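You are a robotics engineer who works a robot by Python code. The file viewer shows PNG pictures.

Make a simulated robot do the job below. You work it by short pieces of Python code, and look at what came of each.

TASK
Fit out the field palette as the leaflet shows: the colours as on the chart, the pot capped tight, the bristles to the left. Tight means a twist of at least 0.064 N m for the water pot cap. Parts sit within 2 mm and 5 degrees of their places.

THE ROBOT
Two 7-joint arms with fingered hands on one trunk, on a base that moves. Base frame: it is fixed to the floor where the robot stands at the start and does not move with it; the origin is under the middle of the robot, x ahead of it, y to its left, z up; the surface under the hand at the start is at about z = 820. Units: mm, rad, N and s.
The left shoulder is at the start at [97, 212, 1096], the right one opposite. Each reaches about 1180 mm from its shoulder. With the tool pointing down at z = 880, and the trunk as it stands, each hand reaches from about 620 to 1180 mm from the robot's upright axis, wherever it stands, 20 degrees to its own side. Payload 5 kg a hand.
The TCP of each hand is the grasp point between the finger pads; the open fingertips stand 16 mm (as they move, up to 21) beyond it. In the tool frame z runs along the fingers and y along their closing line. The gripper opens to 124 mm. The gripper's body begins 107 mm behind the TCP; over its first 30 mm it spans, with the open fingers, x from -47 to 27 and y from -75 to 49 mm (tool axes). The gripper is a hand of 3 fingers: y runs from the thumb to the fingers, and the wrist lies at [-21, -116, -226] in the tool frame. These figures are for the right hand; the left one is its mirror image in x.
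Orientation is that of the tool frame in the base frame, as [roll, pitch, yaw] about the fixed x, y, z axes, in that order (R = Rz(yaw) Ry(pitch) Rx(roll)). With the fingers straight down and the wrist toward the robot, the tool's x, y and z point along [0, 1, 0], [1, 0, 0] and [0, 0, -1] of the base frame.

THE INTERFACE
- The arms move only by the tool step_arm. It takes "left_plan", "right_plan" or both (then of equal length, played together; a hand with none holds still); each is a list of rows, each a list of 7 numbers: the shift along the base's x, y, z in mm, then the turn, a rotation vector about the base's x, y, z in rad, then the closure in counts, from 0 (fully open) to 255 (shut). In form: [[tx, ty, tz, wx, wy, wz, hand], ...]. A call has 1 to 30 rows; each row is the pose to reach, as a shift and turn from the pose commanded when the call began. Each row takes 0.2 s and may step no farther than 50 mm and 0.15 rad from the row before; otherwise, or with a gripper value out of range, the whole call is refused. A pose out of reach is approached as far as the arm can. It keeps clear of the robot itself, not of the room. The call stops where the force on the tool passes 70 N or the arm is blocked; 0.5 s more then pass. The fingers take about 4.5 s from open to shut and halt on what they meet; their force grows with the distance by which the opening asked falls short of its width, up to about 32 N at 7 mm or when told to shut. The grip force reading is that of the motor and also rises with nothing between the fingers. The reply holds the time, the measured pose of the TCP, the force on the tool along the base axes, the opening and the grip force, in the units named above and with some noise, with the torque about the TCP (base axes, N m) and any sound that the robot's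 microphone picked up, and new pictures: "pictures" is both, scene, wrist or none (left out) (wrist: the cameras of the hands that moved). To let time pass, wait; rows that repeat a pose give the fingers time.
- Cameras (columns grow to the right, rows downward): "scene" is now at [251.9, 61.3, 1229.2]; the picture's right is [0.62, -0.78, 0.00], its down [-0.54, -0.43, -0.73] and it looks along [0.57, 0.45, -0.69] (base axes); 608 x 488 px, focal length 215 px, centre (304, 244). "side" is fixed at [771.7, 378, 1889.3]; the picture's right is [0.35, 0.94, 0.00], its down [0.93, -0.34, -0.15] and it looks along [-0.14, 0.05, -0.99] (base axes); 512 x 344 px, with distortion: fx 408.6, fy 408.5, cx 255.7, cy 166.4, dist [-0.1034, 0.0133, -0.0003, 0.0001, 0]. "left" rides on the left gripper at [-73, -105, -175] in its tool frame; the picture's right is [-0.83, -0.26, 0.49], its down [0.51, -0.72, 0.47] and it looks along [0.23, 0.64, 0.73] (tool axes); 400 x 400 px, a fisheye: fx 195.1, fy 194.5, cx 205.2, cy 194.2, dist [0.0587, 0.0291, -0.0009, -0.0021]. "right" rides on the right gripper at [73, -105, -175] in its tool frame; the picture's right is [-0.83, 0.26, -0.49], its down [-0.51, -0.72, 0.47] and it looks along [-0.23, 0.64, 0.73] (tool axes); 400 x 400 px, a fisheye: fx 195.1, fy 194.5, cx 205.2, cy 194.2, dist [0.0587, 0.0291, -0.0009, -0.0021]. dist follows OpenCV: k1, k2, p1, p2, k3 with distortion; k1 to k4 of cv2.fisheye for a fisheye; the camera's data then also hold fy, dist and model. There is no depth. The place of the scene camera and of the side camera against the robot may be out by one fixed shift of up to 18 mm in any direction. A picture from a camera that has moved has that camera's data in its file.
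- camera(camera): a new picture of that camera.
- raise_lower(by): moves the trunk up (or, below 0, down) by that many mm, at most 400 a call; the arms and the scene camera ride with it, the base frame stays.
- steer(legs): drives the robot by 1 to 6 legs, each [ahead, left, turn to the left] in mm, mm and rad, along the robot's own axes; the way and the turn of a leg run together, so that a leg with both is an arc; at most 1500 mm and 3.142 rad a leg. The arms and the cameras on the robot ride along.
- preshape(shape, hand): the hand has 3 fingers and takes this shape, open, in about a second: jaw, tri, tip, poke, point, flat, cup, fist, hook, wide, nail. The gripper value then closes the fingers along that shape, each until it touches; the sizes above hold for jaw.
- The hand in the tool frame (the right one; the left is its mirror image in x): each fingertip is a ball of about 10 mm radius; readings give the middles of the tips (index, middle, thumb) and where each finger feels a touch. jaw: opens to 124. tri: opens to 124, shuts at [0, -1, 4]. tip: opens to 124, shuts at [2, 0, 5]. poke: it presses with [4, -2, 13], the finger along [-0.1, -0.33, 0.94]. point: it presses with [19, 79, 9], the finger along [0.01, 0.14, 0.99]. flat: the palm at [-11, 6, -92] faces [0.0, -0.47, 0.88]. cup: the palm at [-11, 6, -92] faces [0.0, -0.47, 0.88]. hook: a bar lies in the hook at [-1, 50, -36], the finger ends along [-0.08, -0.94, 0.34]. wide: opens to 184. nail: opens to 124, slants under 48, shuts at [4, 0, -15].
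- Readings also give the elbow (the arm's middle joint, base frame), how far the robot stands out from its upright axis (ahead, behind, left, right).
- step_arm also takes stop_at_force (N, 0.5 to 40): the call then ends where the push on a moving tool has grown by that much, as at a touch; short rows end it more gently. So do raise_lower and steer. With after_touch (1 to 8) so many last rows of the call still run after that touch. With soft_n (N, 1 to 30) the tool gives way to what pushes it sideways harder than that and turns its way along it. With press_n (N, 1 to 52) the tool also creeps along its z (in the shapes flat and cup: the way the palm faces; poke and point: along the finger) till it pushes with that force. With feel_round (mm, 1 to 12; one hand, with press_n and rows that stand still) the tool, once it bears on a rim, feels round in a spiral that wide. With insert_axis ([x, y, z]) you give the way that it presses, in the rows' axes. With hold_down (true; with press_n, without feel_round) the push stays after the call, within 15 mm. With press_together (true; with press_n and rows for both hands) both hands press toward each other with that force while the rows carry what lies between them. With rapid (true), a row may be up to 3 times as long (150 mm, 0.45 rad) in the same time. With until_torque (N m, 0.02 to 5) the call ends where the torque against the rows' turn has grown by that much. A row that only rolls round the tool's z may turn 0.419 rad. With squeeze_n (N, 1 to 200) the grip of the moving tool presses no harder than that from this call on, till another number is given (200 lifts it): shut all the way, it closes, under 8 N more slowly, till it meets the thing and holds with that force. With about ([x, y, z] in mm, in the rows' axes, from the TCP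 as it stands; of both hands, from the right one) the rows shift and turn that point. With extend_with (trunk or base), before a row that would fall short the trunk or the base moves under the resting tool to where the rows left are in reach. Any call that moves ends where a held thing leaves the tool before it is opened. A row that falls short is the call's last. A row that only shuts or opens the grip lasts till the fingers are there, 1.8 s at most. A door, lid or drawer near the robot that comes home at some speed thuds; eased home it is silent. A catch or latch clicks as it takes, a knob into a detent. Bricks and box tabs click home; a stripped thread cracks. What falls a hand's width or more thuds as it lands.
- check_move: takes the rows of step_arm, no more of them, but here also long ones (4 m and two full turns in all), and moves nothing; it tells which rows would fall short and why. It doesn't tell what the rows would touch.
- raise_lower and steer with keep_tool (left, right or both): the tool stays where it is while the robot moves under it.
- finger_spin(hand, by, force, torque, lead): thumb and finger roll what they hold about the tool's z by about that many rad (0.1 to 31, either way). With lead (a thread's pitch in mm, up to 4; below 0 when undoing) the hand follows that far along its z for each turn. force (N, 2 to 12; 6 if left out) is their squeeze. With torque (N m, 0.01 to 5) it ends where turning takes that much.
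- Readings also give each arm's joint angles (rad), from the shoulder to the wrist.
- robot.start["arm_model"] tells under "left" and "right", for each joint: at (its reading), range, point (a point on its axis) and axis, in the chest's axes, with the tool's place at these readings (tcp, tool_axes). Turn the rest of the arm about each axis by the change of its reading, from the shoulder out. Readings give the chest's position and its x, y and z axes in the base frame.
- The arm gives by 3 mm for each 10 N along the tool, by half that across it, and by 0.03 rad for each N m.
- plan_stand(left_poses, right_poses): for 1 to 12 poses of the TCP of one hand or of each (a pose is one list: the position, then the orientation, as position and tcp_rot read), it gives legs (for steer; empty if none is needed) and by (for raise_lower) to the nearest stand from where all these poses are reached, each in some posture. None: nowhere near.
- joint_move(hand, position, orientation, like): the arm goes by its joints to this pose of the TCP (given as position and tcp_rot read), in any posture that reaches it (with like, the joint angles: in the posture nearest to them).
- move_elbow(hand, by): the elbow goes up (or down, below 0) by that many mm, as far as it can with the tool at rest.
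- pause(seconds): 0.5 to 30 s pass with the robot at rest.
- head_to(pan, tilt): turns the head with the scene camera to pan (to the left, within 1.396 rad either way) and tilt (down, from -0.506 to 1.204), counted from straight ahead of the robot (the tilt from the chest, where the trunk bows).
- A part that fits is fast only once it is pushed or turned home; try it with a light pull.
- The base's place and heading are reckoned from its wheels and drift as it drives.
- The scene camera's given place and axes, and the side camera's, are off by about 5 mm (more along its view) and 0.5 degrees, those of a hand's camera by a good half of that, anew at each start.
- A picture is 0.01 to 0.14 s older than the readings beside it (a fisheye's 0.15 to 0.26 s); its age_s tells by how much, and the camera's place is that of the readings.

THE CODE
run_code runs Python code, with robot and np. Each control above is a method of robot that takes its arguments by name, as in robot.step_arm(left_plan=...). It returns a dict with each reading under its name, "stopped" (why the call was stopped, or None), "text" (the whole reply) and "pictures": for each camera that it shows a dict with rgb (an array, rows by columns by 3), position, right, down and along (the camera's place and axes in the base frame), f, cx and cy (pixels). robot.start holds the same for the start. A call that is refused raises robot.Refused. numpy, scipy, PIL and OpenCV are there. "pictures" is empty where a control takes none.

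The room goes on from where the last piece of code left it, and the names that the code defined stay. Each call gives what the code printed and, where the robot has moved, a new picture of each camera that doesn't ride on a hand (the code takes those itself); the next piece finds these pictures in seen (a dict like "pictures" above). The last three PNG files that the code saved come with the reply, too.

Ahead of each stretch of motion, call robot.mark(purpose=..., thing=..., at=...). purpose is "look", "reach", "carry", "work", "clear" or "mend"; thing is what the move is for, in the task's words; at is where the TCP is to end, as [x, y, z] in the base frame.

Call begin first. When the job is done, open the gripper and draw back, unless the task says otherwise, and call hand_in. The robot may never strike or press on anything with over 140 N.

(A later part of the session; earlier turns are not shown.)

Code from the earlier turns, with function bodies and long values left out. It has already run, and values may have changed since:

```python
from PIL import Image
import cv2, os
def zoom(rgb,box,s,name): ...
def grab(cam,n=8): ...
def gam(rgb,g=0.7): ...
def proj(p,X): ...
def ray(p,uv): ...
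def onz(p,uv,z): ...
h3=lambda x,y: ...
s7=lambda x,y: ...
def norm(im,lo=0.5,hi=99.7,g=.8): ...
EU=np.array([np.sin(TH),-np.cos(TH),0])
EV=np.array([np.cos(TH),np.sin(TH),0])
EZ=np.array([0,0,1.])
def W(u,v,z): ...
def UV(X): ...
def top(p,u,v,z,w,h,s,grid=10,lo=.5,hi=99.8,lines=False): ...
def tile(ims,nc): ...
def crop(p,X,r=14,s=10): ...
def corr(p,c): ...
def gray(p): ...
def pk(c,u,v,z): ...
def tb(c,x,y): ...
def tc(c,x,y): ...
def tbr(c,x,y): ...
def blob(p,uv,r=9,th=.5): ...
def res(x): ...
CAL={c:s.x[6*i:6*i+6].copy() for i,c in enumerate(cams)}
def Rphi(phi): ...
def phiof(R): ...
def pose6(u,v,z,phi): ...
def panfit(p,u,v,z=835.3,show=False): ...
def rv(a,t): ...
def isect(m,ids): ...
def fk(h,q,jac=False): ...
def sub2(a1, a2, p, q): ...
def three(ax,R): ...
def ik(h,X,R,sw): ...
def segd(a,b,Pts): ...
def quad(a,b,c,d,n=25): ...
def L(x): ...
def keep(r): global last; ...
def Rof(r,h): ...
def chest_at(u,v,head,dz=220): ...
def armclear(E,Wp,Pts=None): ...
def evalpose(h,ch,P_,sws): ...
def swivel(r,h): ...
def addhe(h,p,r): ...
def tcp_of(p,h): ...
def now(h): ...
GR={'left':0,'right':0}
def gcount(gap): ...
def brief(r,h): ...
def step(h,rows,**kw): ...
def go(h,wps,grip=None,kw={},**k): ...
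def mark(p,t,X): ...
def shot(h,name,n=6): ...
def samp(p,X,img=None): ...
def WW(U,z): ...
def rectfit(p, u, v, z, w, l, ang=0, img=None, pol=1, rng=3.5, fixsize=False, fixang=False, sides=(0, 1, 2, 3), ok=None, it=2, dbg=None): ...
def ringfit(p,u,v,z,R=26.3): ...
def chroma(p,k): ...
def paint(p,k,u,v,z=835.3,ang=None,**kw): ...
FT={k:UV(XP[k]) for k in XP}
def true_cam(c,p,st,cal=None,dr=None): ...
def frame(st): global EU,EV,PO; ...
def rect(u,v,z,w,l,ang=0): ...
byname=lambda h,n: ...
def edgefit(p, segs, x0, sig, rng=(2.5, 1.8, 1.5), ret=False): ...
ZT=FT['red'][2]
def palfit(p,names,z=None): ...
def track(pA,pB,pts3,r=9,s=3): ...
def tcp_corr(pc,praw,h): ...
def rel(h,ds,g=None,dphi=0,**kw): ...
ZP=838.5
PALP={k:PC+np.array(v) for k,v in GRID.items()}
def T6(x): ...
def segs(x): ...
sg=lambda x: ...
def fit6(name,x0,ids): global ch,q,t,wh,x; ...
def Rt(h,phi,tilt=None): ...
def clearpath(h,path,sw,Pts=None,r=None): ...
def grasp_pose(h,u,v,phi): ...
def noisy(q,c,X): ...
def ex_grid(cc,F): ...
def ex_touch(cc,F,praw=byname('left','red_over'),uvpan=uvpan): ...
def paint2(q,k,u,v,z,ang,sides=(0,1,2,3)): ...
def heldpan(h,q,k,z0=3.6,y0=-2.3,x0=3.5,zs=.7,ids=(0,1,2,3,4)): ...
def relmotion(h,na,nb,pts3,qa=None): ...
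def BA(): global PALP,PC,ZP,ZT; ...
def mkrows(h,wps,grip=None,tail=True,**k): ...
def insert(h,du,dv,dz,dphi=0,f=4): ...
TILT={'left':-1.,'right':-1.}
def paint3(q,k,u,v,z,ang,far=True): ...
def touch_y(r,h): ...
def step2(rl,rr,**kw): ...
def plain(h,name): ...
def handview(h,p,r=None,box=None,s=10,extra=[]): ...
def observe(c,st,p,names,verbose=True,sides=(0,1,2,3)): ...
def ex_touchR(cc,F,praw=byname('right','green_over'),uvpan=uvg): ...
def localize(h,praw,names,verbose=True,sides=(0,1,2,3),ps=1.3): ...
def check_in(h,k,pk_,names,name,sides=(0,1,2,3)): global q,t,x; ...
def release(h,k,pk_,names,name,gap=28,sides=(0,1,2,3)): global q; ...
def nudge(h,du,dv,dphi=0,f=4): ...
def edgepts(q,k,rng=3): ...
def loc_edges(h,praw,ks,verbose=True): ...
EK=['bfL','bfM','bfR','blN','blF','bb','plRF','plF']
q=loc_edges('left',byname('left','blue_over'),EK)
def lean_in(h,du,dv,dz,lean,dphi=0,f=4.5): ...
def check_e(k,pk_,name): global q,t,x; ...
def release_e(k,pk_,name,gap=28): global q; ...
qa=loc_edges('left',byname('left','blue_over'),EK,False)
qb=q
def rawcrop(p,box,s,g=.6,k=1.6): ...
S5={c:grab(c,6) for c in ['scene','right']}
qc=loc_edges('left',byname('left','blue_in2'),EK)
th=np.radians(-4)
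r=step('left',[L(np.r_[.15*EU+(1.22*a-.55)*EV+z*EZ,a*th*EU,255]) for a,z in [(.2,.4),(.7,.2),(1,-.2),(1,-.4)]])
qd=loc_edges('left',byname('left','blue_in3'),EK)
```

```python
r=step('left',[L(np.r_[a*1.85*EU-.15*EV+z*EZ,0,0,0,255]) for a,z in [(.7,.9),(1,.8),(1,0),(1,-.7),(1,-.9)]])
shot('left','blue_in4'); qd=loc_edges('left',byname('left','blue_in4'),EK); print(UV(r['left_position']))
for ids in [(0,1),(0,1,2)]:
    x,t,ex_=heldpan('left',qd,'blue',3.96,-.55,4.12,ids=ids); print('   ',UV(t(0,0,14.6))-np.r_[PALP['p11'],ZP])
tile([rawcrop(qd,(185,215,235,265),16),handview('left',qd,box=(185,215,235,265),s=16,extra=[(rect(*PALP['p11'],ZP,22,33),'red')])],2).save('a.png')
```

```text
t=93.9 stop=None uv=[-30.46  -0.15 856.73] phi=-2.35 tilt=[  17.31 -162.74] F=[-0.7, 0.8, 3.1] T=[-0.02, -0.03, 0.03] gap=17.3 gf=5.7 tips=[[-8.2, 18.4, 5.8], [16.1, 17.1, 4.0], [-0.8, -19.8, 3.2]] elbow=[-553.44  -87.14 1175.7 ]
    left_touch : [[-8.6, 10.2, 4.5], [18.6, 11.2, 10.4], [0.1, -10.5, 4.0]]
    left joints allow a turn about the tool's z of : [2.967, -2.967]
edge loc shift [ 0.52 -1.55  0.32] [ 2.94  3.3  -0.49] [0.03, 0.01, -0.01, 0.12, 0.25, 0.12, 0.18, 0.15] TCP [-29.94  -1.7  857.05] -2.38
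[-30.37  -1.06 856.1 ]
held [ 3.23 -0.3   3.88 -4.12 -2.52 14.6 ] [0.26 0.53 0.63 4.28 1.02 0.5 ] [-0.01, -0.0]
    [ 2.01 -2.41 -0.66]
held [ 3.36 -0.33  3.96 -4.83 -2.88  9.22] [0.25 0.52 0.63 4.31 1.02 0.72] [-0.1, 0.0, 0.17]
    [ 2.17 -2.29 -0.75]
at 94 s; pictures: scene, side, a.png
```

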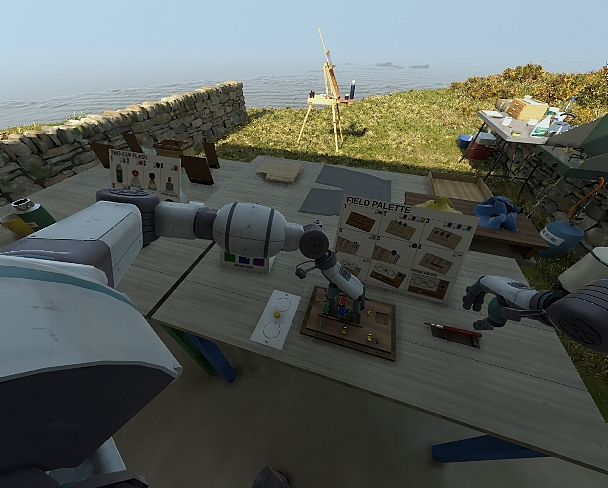

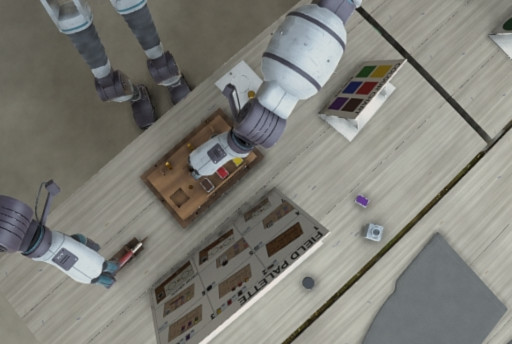

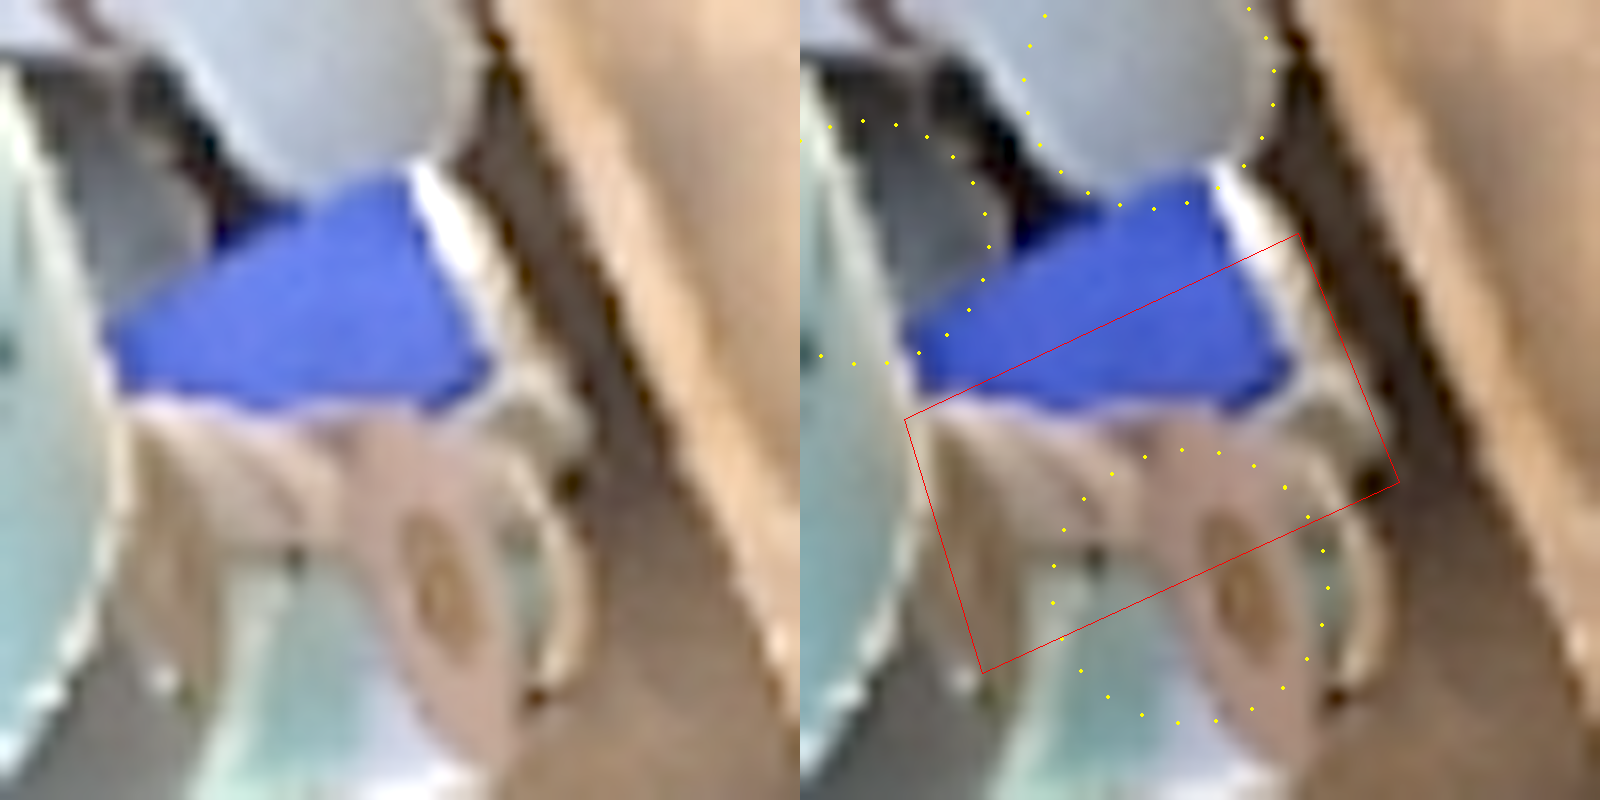

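```python
r=step('left',[L(np.r_[a*(-.9*EU+.9*EV)+z*EZ,0,0,np.radians(-3)*a,255]) for a,z in [(.6,.5),(1,.5),(1,.3)]])
shot('left','blue_in5'); qd=loc_edges('left',byname('left','blue_in5'),EK); print(UV(r['left_position']))
q=qd; ch=chroma(q,'blue'); wh=q['rgbf'].min(2)
def segs2(x):
    t=T6(x); H=14.6
    return [(t(-7,-14.8,H),t(7,-14.8,H),t(0,0,H),ch,-1),(t(9.4,-13,H),t(9.4,9,H),t(0,0,H),ch,-1),(t(-8,-15.85,0),t(8,-15.85,0),t(0,-16,7),wh,-1),(t(-10.5,-15,0),t(-10.5,-12.5,0),t(-10.5,0,7),wh,-1),(t(-9.4,-14,H),t(-9.4,-11.5,H),t(0,0,H),ch,-1),(t(10.5,-15.85,3),t(10.5,-15.85,12),t(0,-16,7),wh,-1)]
x,sd_,rs=edgefit(q,segs2,[*PALP['p11'],839.2,-4,0,0],np.array([2,2,.3,3,3,3])); print(x-np.r_[PALP['p11'],ZP,0,0,0],sd_,rs); t=T6(x)
cs=[(10.5,15.85),(-10.5,15.85),(-10.5,-15.85),(10.5,-15.85)]
for a,b in cs: print(UV(t(a,b,0))-np.r_[PALP['p11'],ZP])
tile([rawcrop(qd,(185,215,235,265),16),handview('left',qd,box=(185,215,235,265),s=16,extra=[(rect(*PALP['p11'],ZP,22,33),'red'),([t(a,b,14.6) for a,b in cs],'cyan'),([t(a,b,0) for a,b in cs],'lime')])],2).save('a.png')
```

```text
t=94.6 stop=None uv=[-30.42  -0.66 857.03] phi=-5.08 tilt=[  14.92 -161.72] F=[-0.4, 0.1, 3.4] T=[0.0, -0.04, 0.0] gap=17.7 gf=5.9 tips=[[-8.2, 18.4, 5.8], [15.7, 15.7, 3.6], [-0.5, -20.3, 3.1]] elbow=[-551.96  -84.5  1173.4 ]
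    left_touch : [[-8.8, 10.4, 4.7], [18.5, 9.9, 9.2], [0.2, -10.5, 4.5]]
    left joints allow a turn about the tool's z of : [2.967, -2.967]
edge loc shift [-0.   -0.74 -0.24] [ 6.    2.61 15.24] [-0.01, 0.08, -0.07, 0.08, 0.31, 0.17, 0.16, 0.11] TCP [-30.43  -1.41 856.79] -4.21
[-30.    -0.67 857.6 ]
[ 0.32  0.42  0.23 -1.93 -2.13  1.38] [0.34 0.17 0.3  0.73 1.5  0.72] [0.0, -0.01, 0.22, -0.01, -0.1, -0.06]
[10.45 16.51  0.08]
[-10.53  16.    -0.7 ]
[ -9.81 -15.67   0.37]
[ 11.17 -15.17   1.15]
at 95 s; pictures: scene, side, a.png
```

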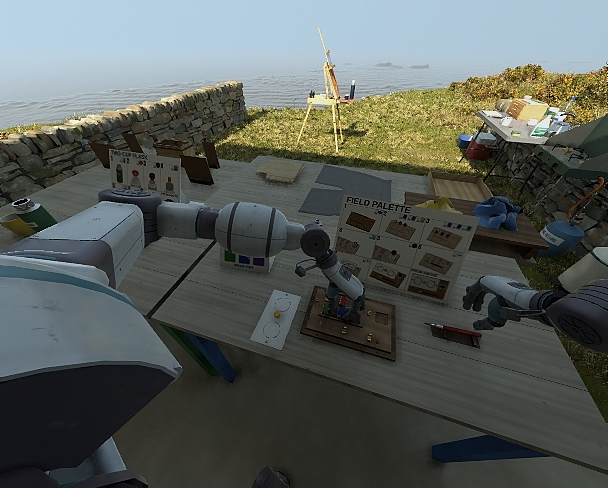

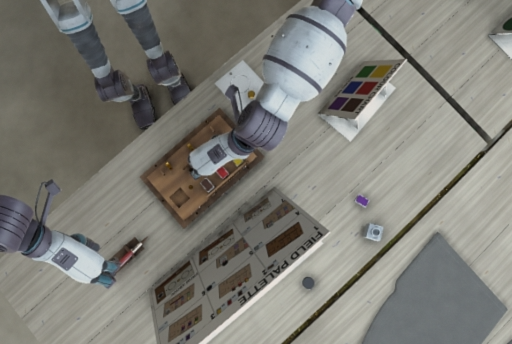

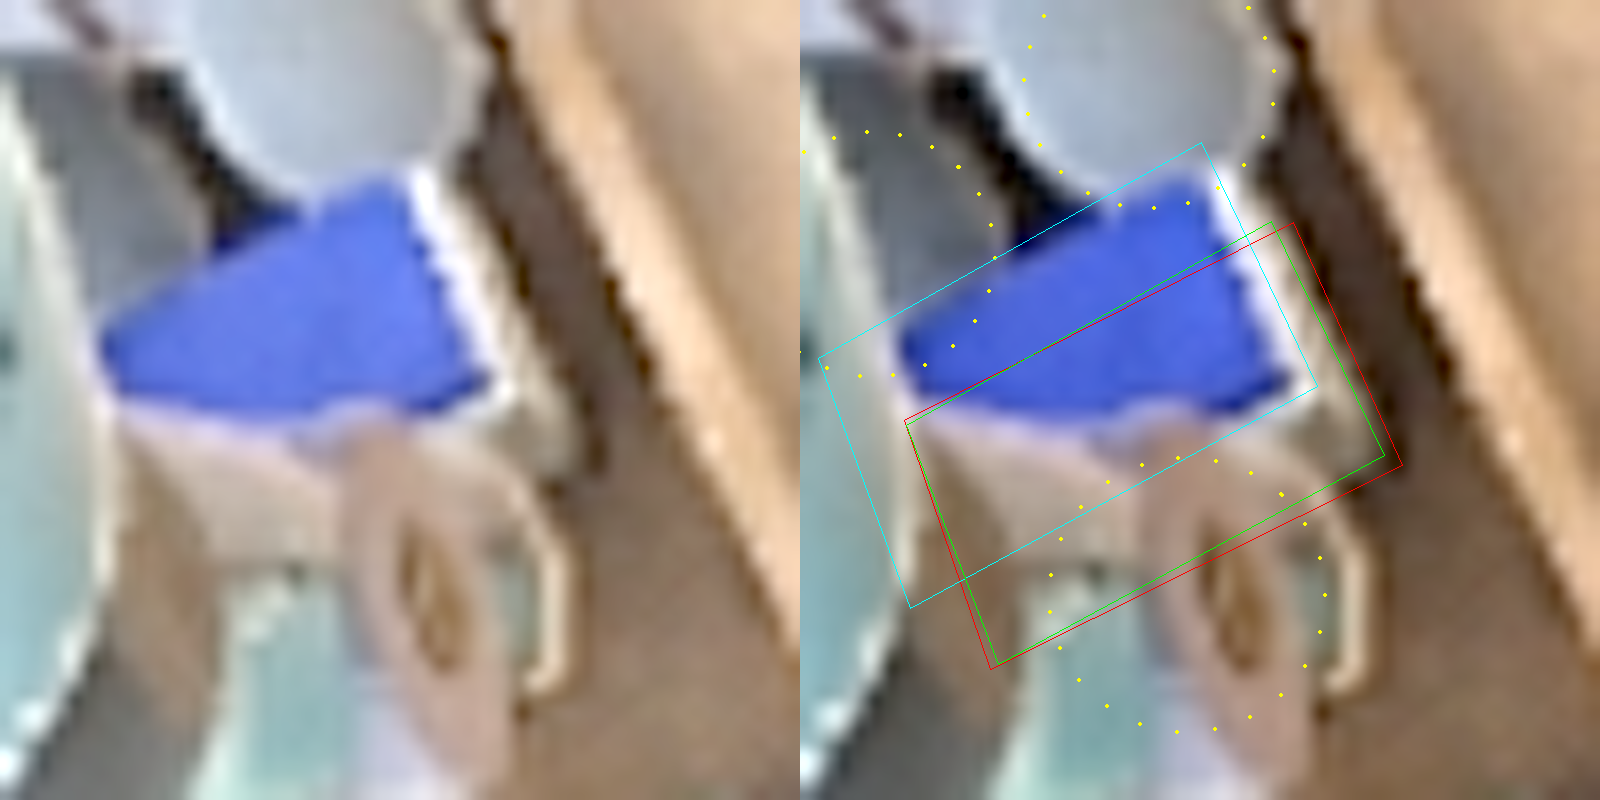

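```python
release_e('blue','p11','blue_rel').save('a.png')
```

```text
t=95.9 stop=None uv=[-30.78   0.03 856.84] phi=-5.08 tilt=[  14.03 -161.41] F=[-0.9, 0.9, 1.7] T=[-0.01, -0.02, 0.01] gap=27.6 gf=0.1 tips=[[-8.5, 22.6, 5.1], [15.5, 21.2, 3.8], [-0.7, -24.3, 3.7]] elbow=[-550.33  -84.71 1172.6 ]
    left_touch : [None, [21.0, 18.3, 14.7], None]
    left joints allow a turn about the tool's z of : [2.967, -2.967]
edge loc shift [-0.34 -0.45 -0.12] [1.07 0.62 0.43] [-0.05, 0.05, -0.01, -0.0, 0.13, 0.09, 0.03, -0.03] TCP [-31.12  -0.43 856.72] -5.06
at 96 s; pictures: scene, side, a.png
```

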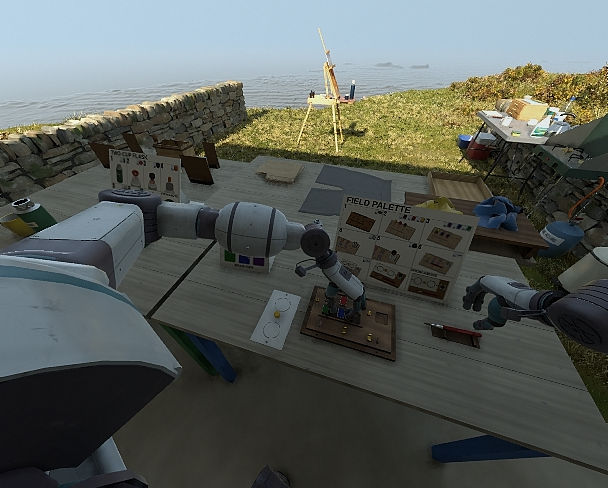

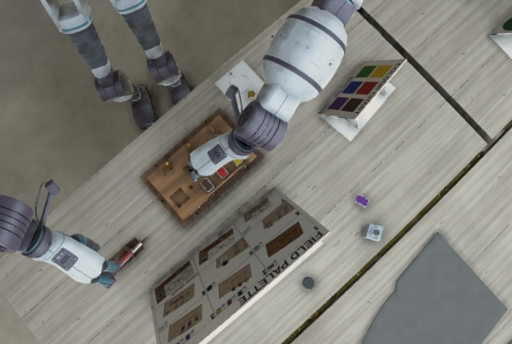

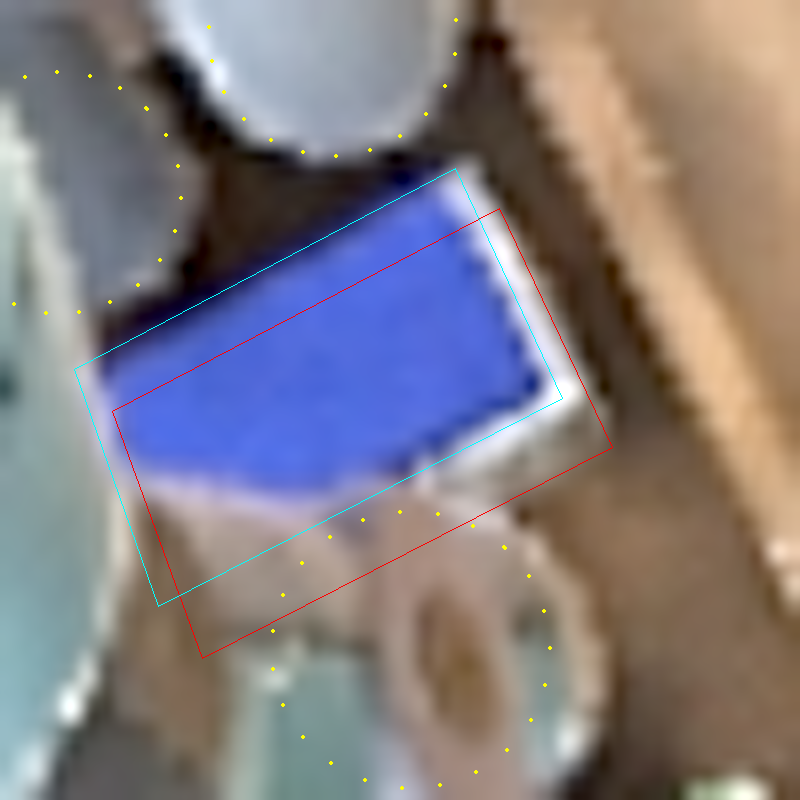

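```python
ZG=839.8; PANOFF=np.array([3.5,-.8,0]); XL,_=q['st']; phi=16.8; Xg=grasp_pose('left',*FT['purple'][:2],phi)
rows,path=mkrows('left',[(XL+[0,0,50]+4*EV,-5),(W(-205,115,925),3),(W(-245,290,920),14),(Xg+[0,0,60],phi),(Xg+[0,0,24],phi)],gcount(38),blend=50,vmax=40,gfrac=(.2,.55),start=q['st']); clearpath('left',path,swivel(last,'left')[1]-5)
clearpath('left',[(Xg,Rt('left',phi))],swivel(last,'left')[1]-5)
mark('reach','purple colour pan',Xg); r=step('left',rows); print(swivel(r,'left'))
shot('left','pur_pre'); q=plain('left','pur_pre'); SGN=1; x=paint3(q,'purple',*FT['purple'],106.8); zoom(gam(q['rgb']),(0,0,400,400),3,'a.png'); print(UV(path[-1][0]),UV(q['X']))
```

```text
15 rows; min hand clr, arm clr, joint margin, elbow z: [  47.   60.   48. 1146.] [ 9 14  1  0]
1 rows; min hand clr, arm clr, joint margin, elbow z: [  45.   40.   94. 1142.] [0 0 0 0]
t=99.4 stop=None uv=[-248.22  340.    864.88] phi=16.69 tilt=[17.44 -2.89] F=[0.7, -0.4, -0.6] T=[-0.03, 0.02, 0.02] gap=36.8 gf=0.2 tips=[[-8.3, 28.2, 5.3], [16.3, 28.5, 5.2], [0.3, -30.2, 3.9]] elbow=[-542.38  -68.71 1190.4 ]
    left joints allow a turn about the tool's z of : [1.92, -3.665]
(np.float64(2.421392896641447), 94)
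paint [-249.67  342.99  106.31] [0.12 0.13 0.81] [-0.07, -0.02, -0.06, -0.21]
[-249.44  340.32  863.8 ] [-248.46  339.73  864.69]
at 99 s; pictures: scene, side, a.png
```

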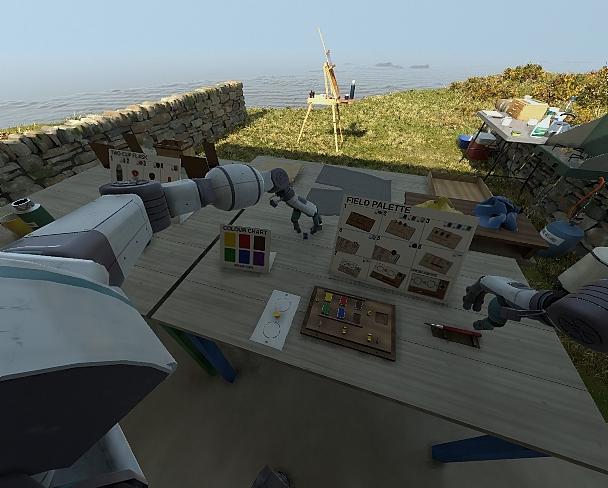

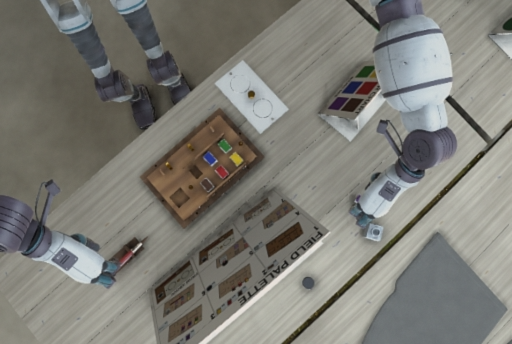

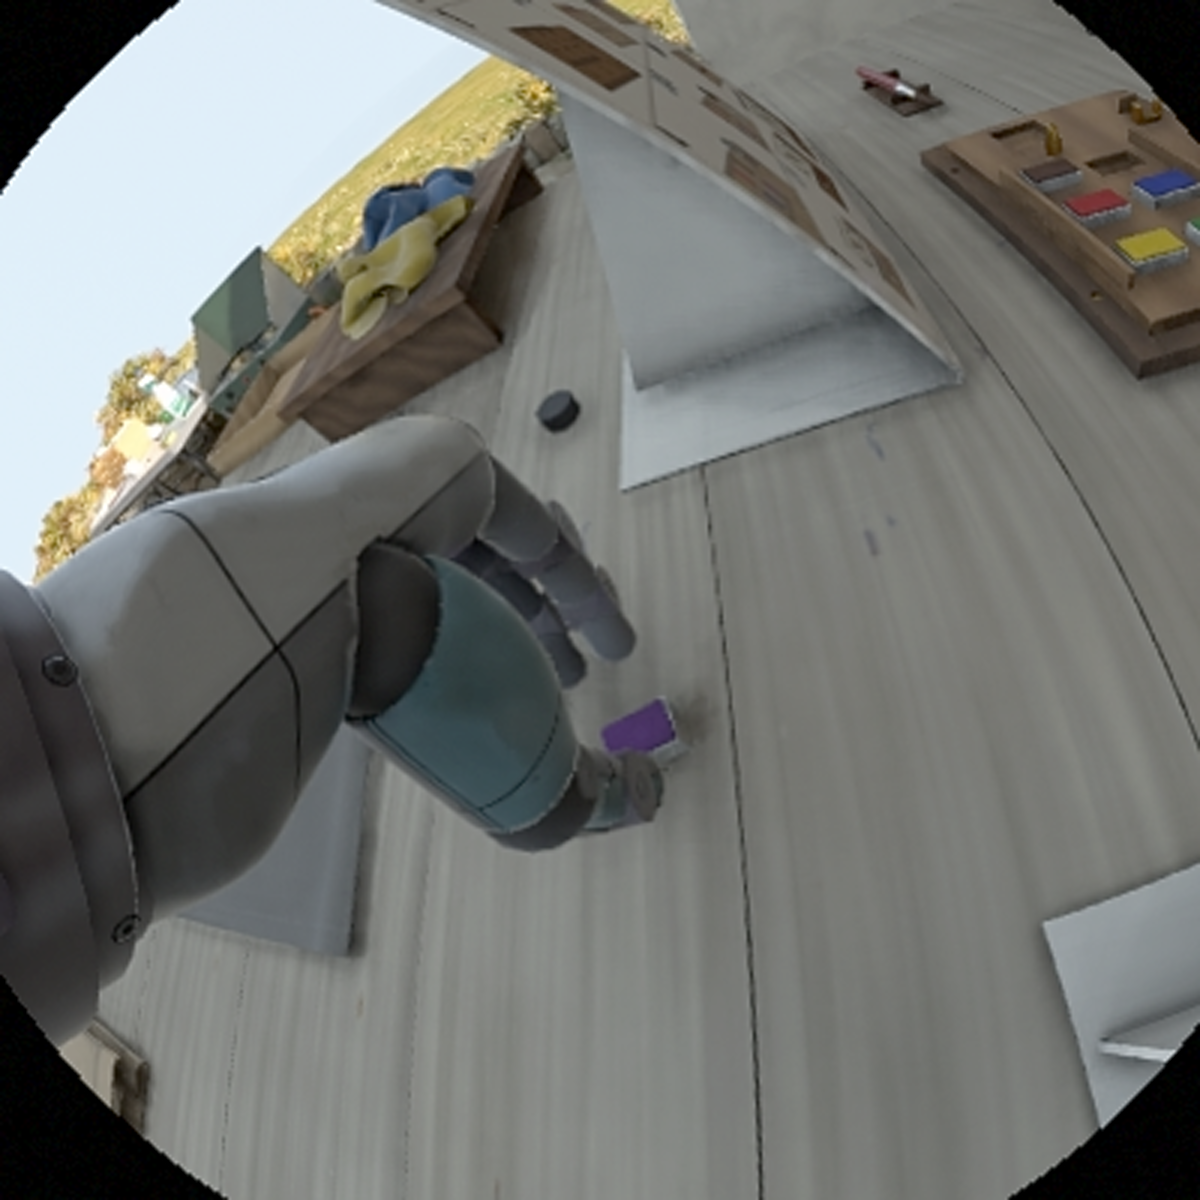

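```python
QPUR=q
Xg=grasp_pose('left',*((x[:2]+FT['purple'][:2])/2),phi)
r=go('left',[(Xg+[0,0,12],phi),(Xg,phi)],vmax=12,start=((path[-1][0]+q['X'])/2,q['R']))
shot('left','pur_low'); q=plain('left','pur_low'); x=paint3(q,'purple',*FT['purple'],106.8); o=Rphi(phi).T@(W(*x[:2],ZT)-q['X']); print(o)
dz=np.clip((4.3-o[2])*.6,-1,1); zs=o[2]+.7; o2=o+np.array([.42,.6,1])*(zs-o[2]); D=Rphi(phi)@np.r_[(o2-PANOFF)[:2]*.8,0]+[0,0,dz]; print(D)
if np.abs(D).max()<4:
    r=step('left',[L(np.r_[D,0,0,0,GR['left']+8]),L(np.r_[D,0,0,0,255])],squeeze_n=6)
    shot('left','pur_grip'); q=plain('left','pur_grip'); HX,t,ex_=heldpan('left',q,'purple',q['X'][2]-ZT,touch_y(r,'left')); print(q['X'][2]-ZT,touch_y(r,'left'))
    handview('left',q,box=(185,215,235,265),s=16,extra=ex_).save('a.png')
```

```text
t=100.8 stop=None uv=[-248.46  339.77  838.67] phi=16.65 tilt=[14.3   6.45] F=[-0.1, 0.8, -1.1] T=[0.02, 0.01, 0.02] gap=36.8 gf=0.0 tips=[[-8.3, 28.2, 5.3], [16.3, 28.5, 5.2], [0.3, -30.2, 3.9]] elbow=[-538.16  -71.89 1177.  ]
    left joints allow a turn about the tool's z of : [1.92, -3.84]
paint [-250.47  343.07  106.3 ] [0.11 0.13 0.73] [0.12, -0.01, -0.05, 0.65]
[ 3.2  -0.71  3.27]
[ 0.25 -0.33  0.62]
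t=102.6 stop=None uv=[-249.04  340.73  840.78] phi=16.58 tilt=[14.33  8.55] F=[0.7, -0.2, 0.4] T=[0.01, 0.0, -0.04] gap=17.7 gf=5.8 tips=[[-8.9, 18.6, 4.8], [16.1, 17.0, 5.4], [0.2, -20.4, 2.4]] elbow=[-538.29  -71.41 1180.2 ]
    left_touch : [[-9.3, 11.4, 4.3], [14.8, 8.3, 5.3], [-0.4, -10.9, 4.3]]
    left joints allow a turn about the tool's z of : [1.92, -3.84]
held [ 3.7  -0.7   4.91 -0.26 -4.78 14.72] [0.25 0.47 0.64 2.43 0.61 0.41] [-0.09, -0.03, -0.06, 0.57, -0.05]
4.772330855834525 -0.3235000000000001
at 103 s; pictures: scene, side, a.png
```

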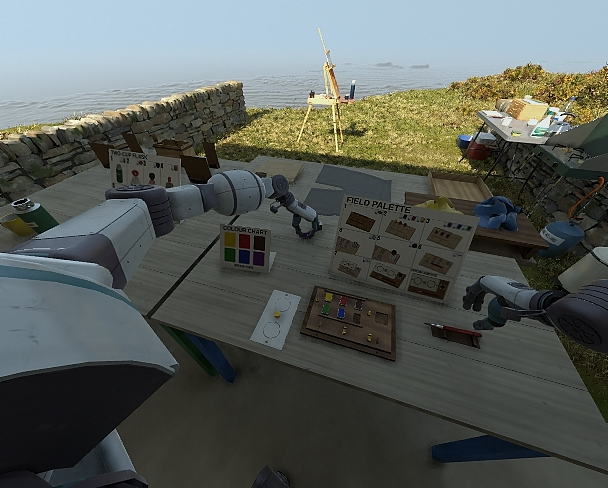

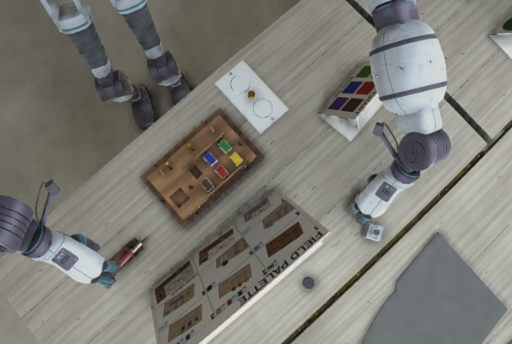

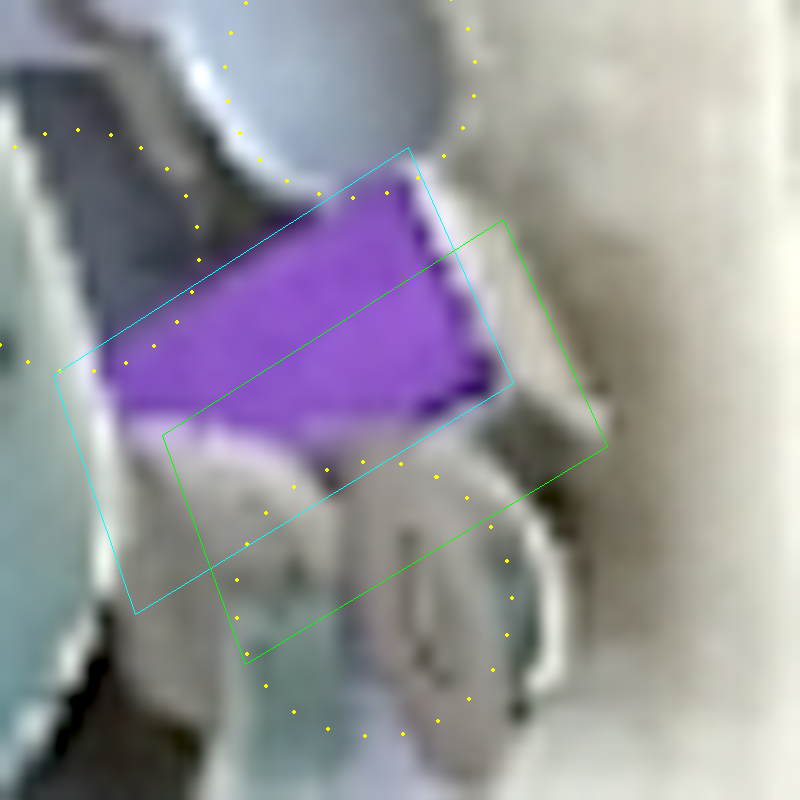

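```python
LEAN={'left':-3.5,'right':0.}
def Rt(h,phi,tilt=None): return Rphi(phi)@rv([0,1,0],np.radians(LEAN[h]))@rv([1,0,0],np.radians(TILT[h] if tilt is None else tilt))
X0=q['X']; pph=HX[4]; Xp=W(*PALP['p12'],ZP+5)-Rt('left',pph,0)@[HX[0],HX[1],HX[2]+14.6]
mark('carry','purple colour pan',Xp-[0,0,7])
rows,path=mkrows('left',[(X0+[0,0,60]-10*EV,16),(W(-205,115,908),3),(Xp+[0,0,38]-20*EU,pph),(Xp+[0,0,14],pph),(Xp,pph)],vmax=38,blend=46,start=q['st']); clearpath('left',path,85)
r=step('left',rows)
shot('left','pur_over'); EK=['bfL','bfM','bfR','blN','blF','bb']; q=loc_edges('left',byname('left','pur_over'),EK); print(UV(Xp),UV(r['left_position']))
print([paint(q,k,*FT[k])[0][:2]-PALP[b] for k,b in [('sgreen','p10'),('syellow','p00'),('sblue','p11'),('sred','p01')]])
for ids in [(0,1),(0,1,2,4),(0,1,2,3,4)]:
    x,t,ex_=heldpan('left',q,'purple',4.8,-.5,3.7,ids=ids); print(UV(t(0,0,14.6))-np.r_[PALP['p12'],ZP],phiof(q['R'])-x[4])
tile([rawcrop(q,(185,215,235,265),16),handview('left',q,box=(185,215,235,265),s=16,extra=ex_+[(rect(*PALP['p12'],ZP,22,33),'red')])],2).save('a.png')
```

```text
17 rows; min hand clr, arm clr, joint margin, elbow z: [  48.   49.   43. 1146.] [ 5  0 13  0]
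t=106.7 stop=None uv=[ 18.93   0.43 861.01] phi=-4.48 tilt=[ 16.11 -63.51] F=[-0.2, -0.4, -0.2] T=[0.01, 0.01, -0.02] gap=17.8 gf=5.7 tips=[[-9.5, 17.8, 4.7], [14.8, 16.5, 4.6], [0.2, -20.4, 2.4]] elbow=[-521.3  -64.9 1160. ]
    left_touch : [[-8.7, 9.5, 5.3], [15.3, 7.9, 4.6], [0.1, -11.4, 3.8]]
    left joints allow a turn about the tool's z of : [3.142, -2.793]
edge loc shift [ 0.27 -1.71  2.21] [0.39 0.48 1.18] [-0.05, 0.02, 0.04, -0.07, 0.12, -0.01] TCP [ 19.2   -1.27 863.22] -4.41
[ 19.36  -1.69 863.69] [ 19.32  -1.59 862.4 ]
[array([-0.51,  0.04]), array([-0.51,  0.27]), array([-0.26, -0.26]), array([-0.3 ,  0.34])]
held [ 3.59 -0.45  4.78 -0.45 -4.48 14.6 ] [0.25 0.46 0.61 2.62 0.93 0.5 ] [-0.0, -0.0]
[0.24 0.25 4.66] 0.06987431353804041
held [ 3.6  -0.53  4.73 -0.72 -4.16 14.65] [0.24 0.45 0.61 2.47 0.64 0.39] [-0.03, -0.02, -0.01, -0.2]
[0.23 0.28 4.71] -0.2538726881684843
held [ 3.67 -0.52  4.72 -0.01 -4.52 14.81] [0.24 0.45 0.61 2.3  0.6  0.42] [-0.1, -0.05, -0.04, 0.32, -0.19]
[0.07 0.35 4.72] 0.10864494840502736
at 107 s; pictures: scene, side, a.png
```

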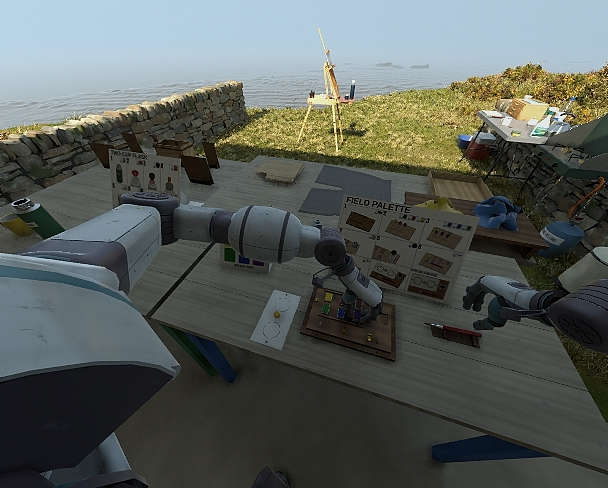

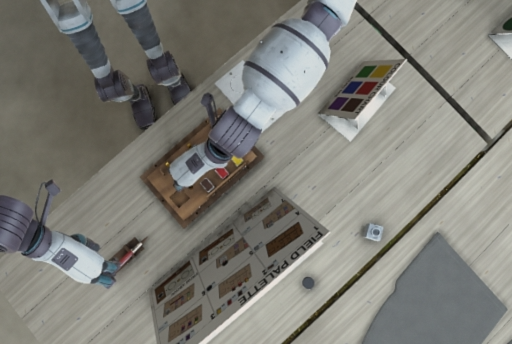

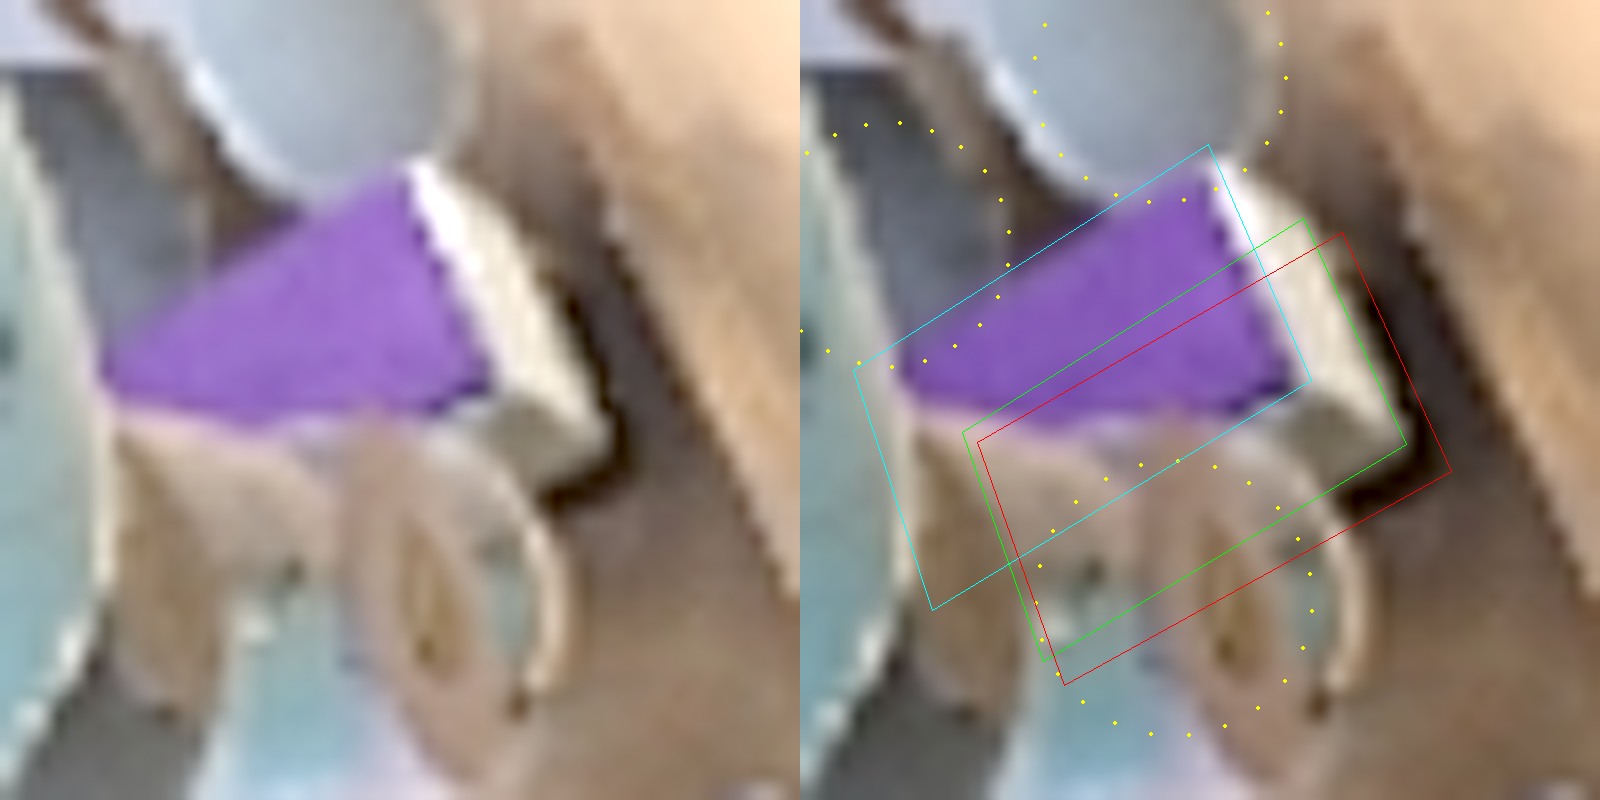

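```python
HX=x.copy()
r=insert('left',-.1,0,4.2,0,f=3.5)
e,A=check_e('purple','p12','pur_in')
if e[2]<-1.2 and abs(x[4]-HX[4])<2: A=tile([A,release_e('purple','p12','pur_rel',27)],2)
A.save('a.png')
```

```text
t=108.9 stop=stopped in row 9 (left hand): the force on the tool changed by as much as was asked; the commanded pose now lies on the row's line, as far along as the tool got uv=[ 20.3   -1.54 856.29] phi=-4.48 tilt=[ 16.6  -62.65] F=[0.6, -1.0, 0.8] T=[-0.01, 0.0, 0.03] gap=17.5 gf=6.5 tips=[[-9.5, 17.8, 4.7], [14.8, 16.5, 4.6], [-1.2, -20.7, 2.5]] elbow=[-515.43  -61.74 1154.1 ]
    left_touch : [[-9.1, 9.9, 5.3], [15.0, 7.9, 5.6], [-0.7, -12.3, 4.0]]
    left joints allow a turn about the tool's z of : [3.142, -2.793]
    stopped in row 9 (left hand) : the force on the tool changed by as much as was asked; the commanded pose now lies on the row's line, as far along as the tool got
edge loc shift [-0.66 -0.09 -0.75] [0.02 0.77 1.06] [-0.04, -0.07, 0.08, -0.1, 0.17, -0.03] TCP [ 19.63  -1.63 855.54] -4.41
held [ 3.63 -0.54  4.75 -0.35 -4.56 14.6 ] [0.25 0.46 0.61 2.63 0.94 0.5 ] [-0.1, -0.03, 0.54]
bottom vs pocket [ 0.58 -0.04 -2.99]
t=110.0 stop=None uv=[ 20.39  -1.56 856.49] phi=-4.45 tilt=[ 16.81 -62.75] F=[-0.2, -0.4, -1.3] T=[0.0, 0.03, 0.0] gap=25.3 gf=0.1 tips=[[-8.5, 21.9, 5.7], [15.1, 20.5, 4.8], [-0.3, -24.3, 3.9]] elbow=[-515.43  -61.74 1154.1 ]
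    left joints allow a turn about the tool's z of : [3.142, -2.793]
edge loc shift [-0.67 -0.09 -0.7 ] [0.02 0.66 0.97] [-0.03, -0.05, 0.04, -0.08, 0.16, -0.02] TCP [ 19.71  -1.65 855.79] -4.4
at 110 s; pictures: scene, side, a.png
```

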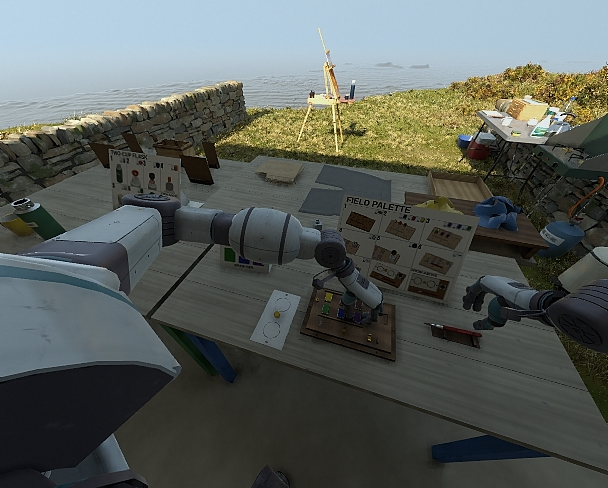

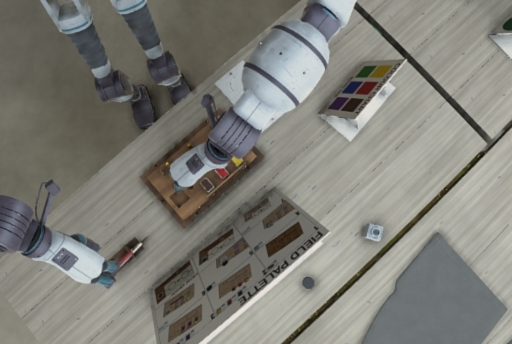

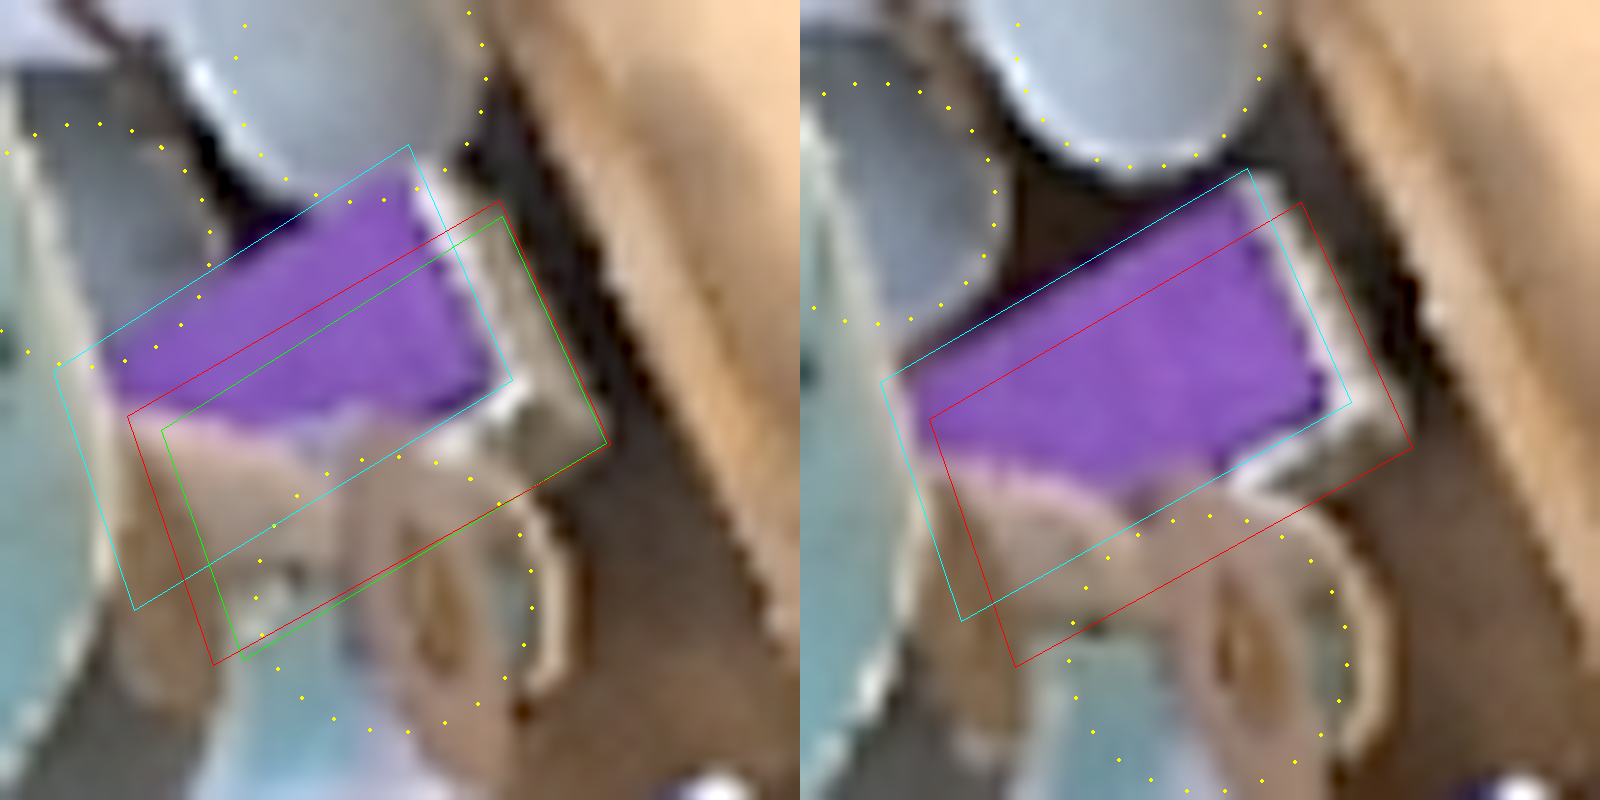

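```python
qy=localize('left',byname('left','yel_grip'),['purple','ringF','p00','p10'])
qp=corr(byname('left','pur_grip'),CAL['left'])
def cropc(p,X,r,s,g=.8):
    c=proj(p,X); x,y=int(round(c[0])),int(round(c[1])); x0=min(max(0,x-r),p['rgb'].shape[1]-2*r); y0=min(max(0,y-r),p['rgb'].shape[0]-2*r); print('origin',x0,y0,'scale',s); return rawcrop(p,(x0,y0,x0+2*r,y0+2*r),s,g)
cropc(qy,W(-215,420,845),40,12).save('a.png')
S6={c:grab(c,8) for c in ['side','scene']}
frame(None); qs=true_cam('side',S6['side'],1); A=cropc(qs,W(-8,405,830),14,20); B=top(qs,-8,405,835,56,56,10); frame(1)
tile([cropc(qp,W(-8,405,828),14,20),A,B],3).save('b.png')
print('gusset foot',UV(onz(QPUR,h3(637,390),823)),UV(onz(QPUR,h3(872,308),823)),'base corner',UV(onz(QPUR,h3(622,490),823)))
d=ray(QPUR,h3(558,90)); g=UV(onz(QPUR,h3(637,390),823)); tt=(g[0]-3-UV(QPUR['position'])[0])/(d@EU); print('gusset top',UV(QPUR['position']+tt*d))
print('riser',UV(onz(QPUR,h3(500,342),821)),UV(onz(QPUR,h3(335,440),821)))
```

```text
loc shift [0.27 0.55 1.17] [ 0.17  0.65 -0.1 ] res [-0.1  0.2 -0.5 -0.6 -0.2  0.4  0.5 -0.3] sd [0.22 0.27 0.48] TCP [-171.85  299.17  839.72] -35.69
origin 124 313 scale 12
origin 295 269 scale 20
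origin 164 115 scale 20
gusset foot [-16.39 343.21 823.  ] [-26.89 188.54 823.  ] base corner [-101.58  355.16  823.  ]
gusset top [ -19.39  288.86 1002.59]
riser [159.57 487.22 821.  ] [167.15 738.77 821.  ]
at 110 s; pictures: a.png, b.png
```

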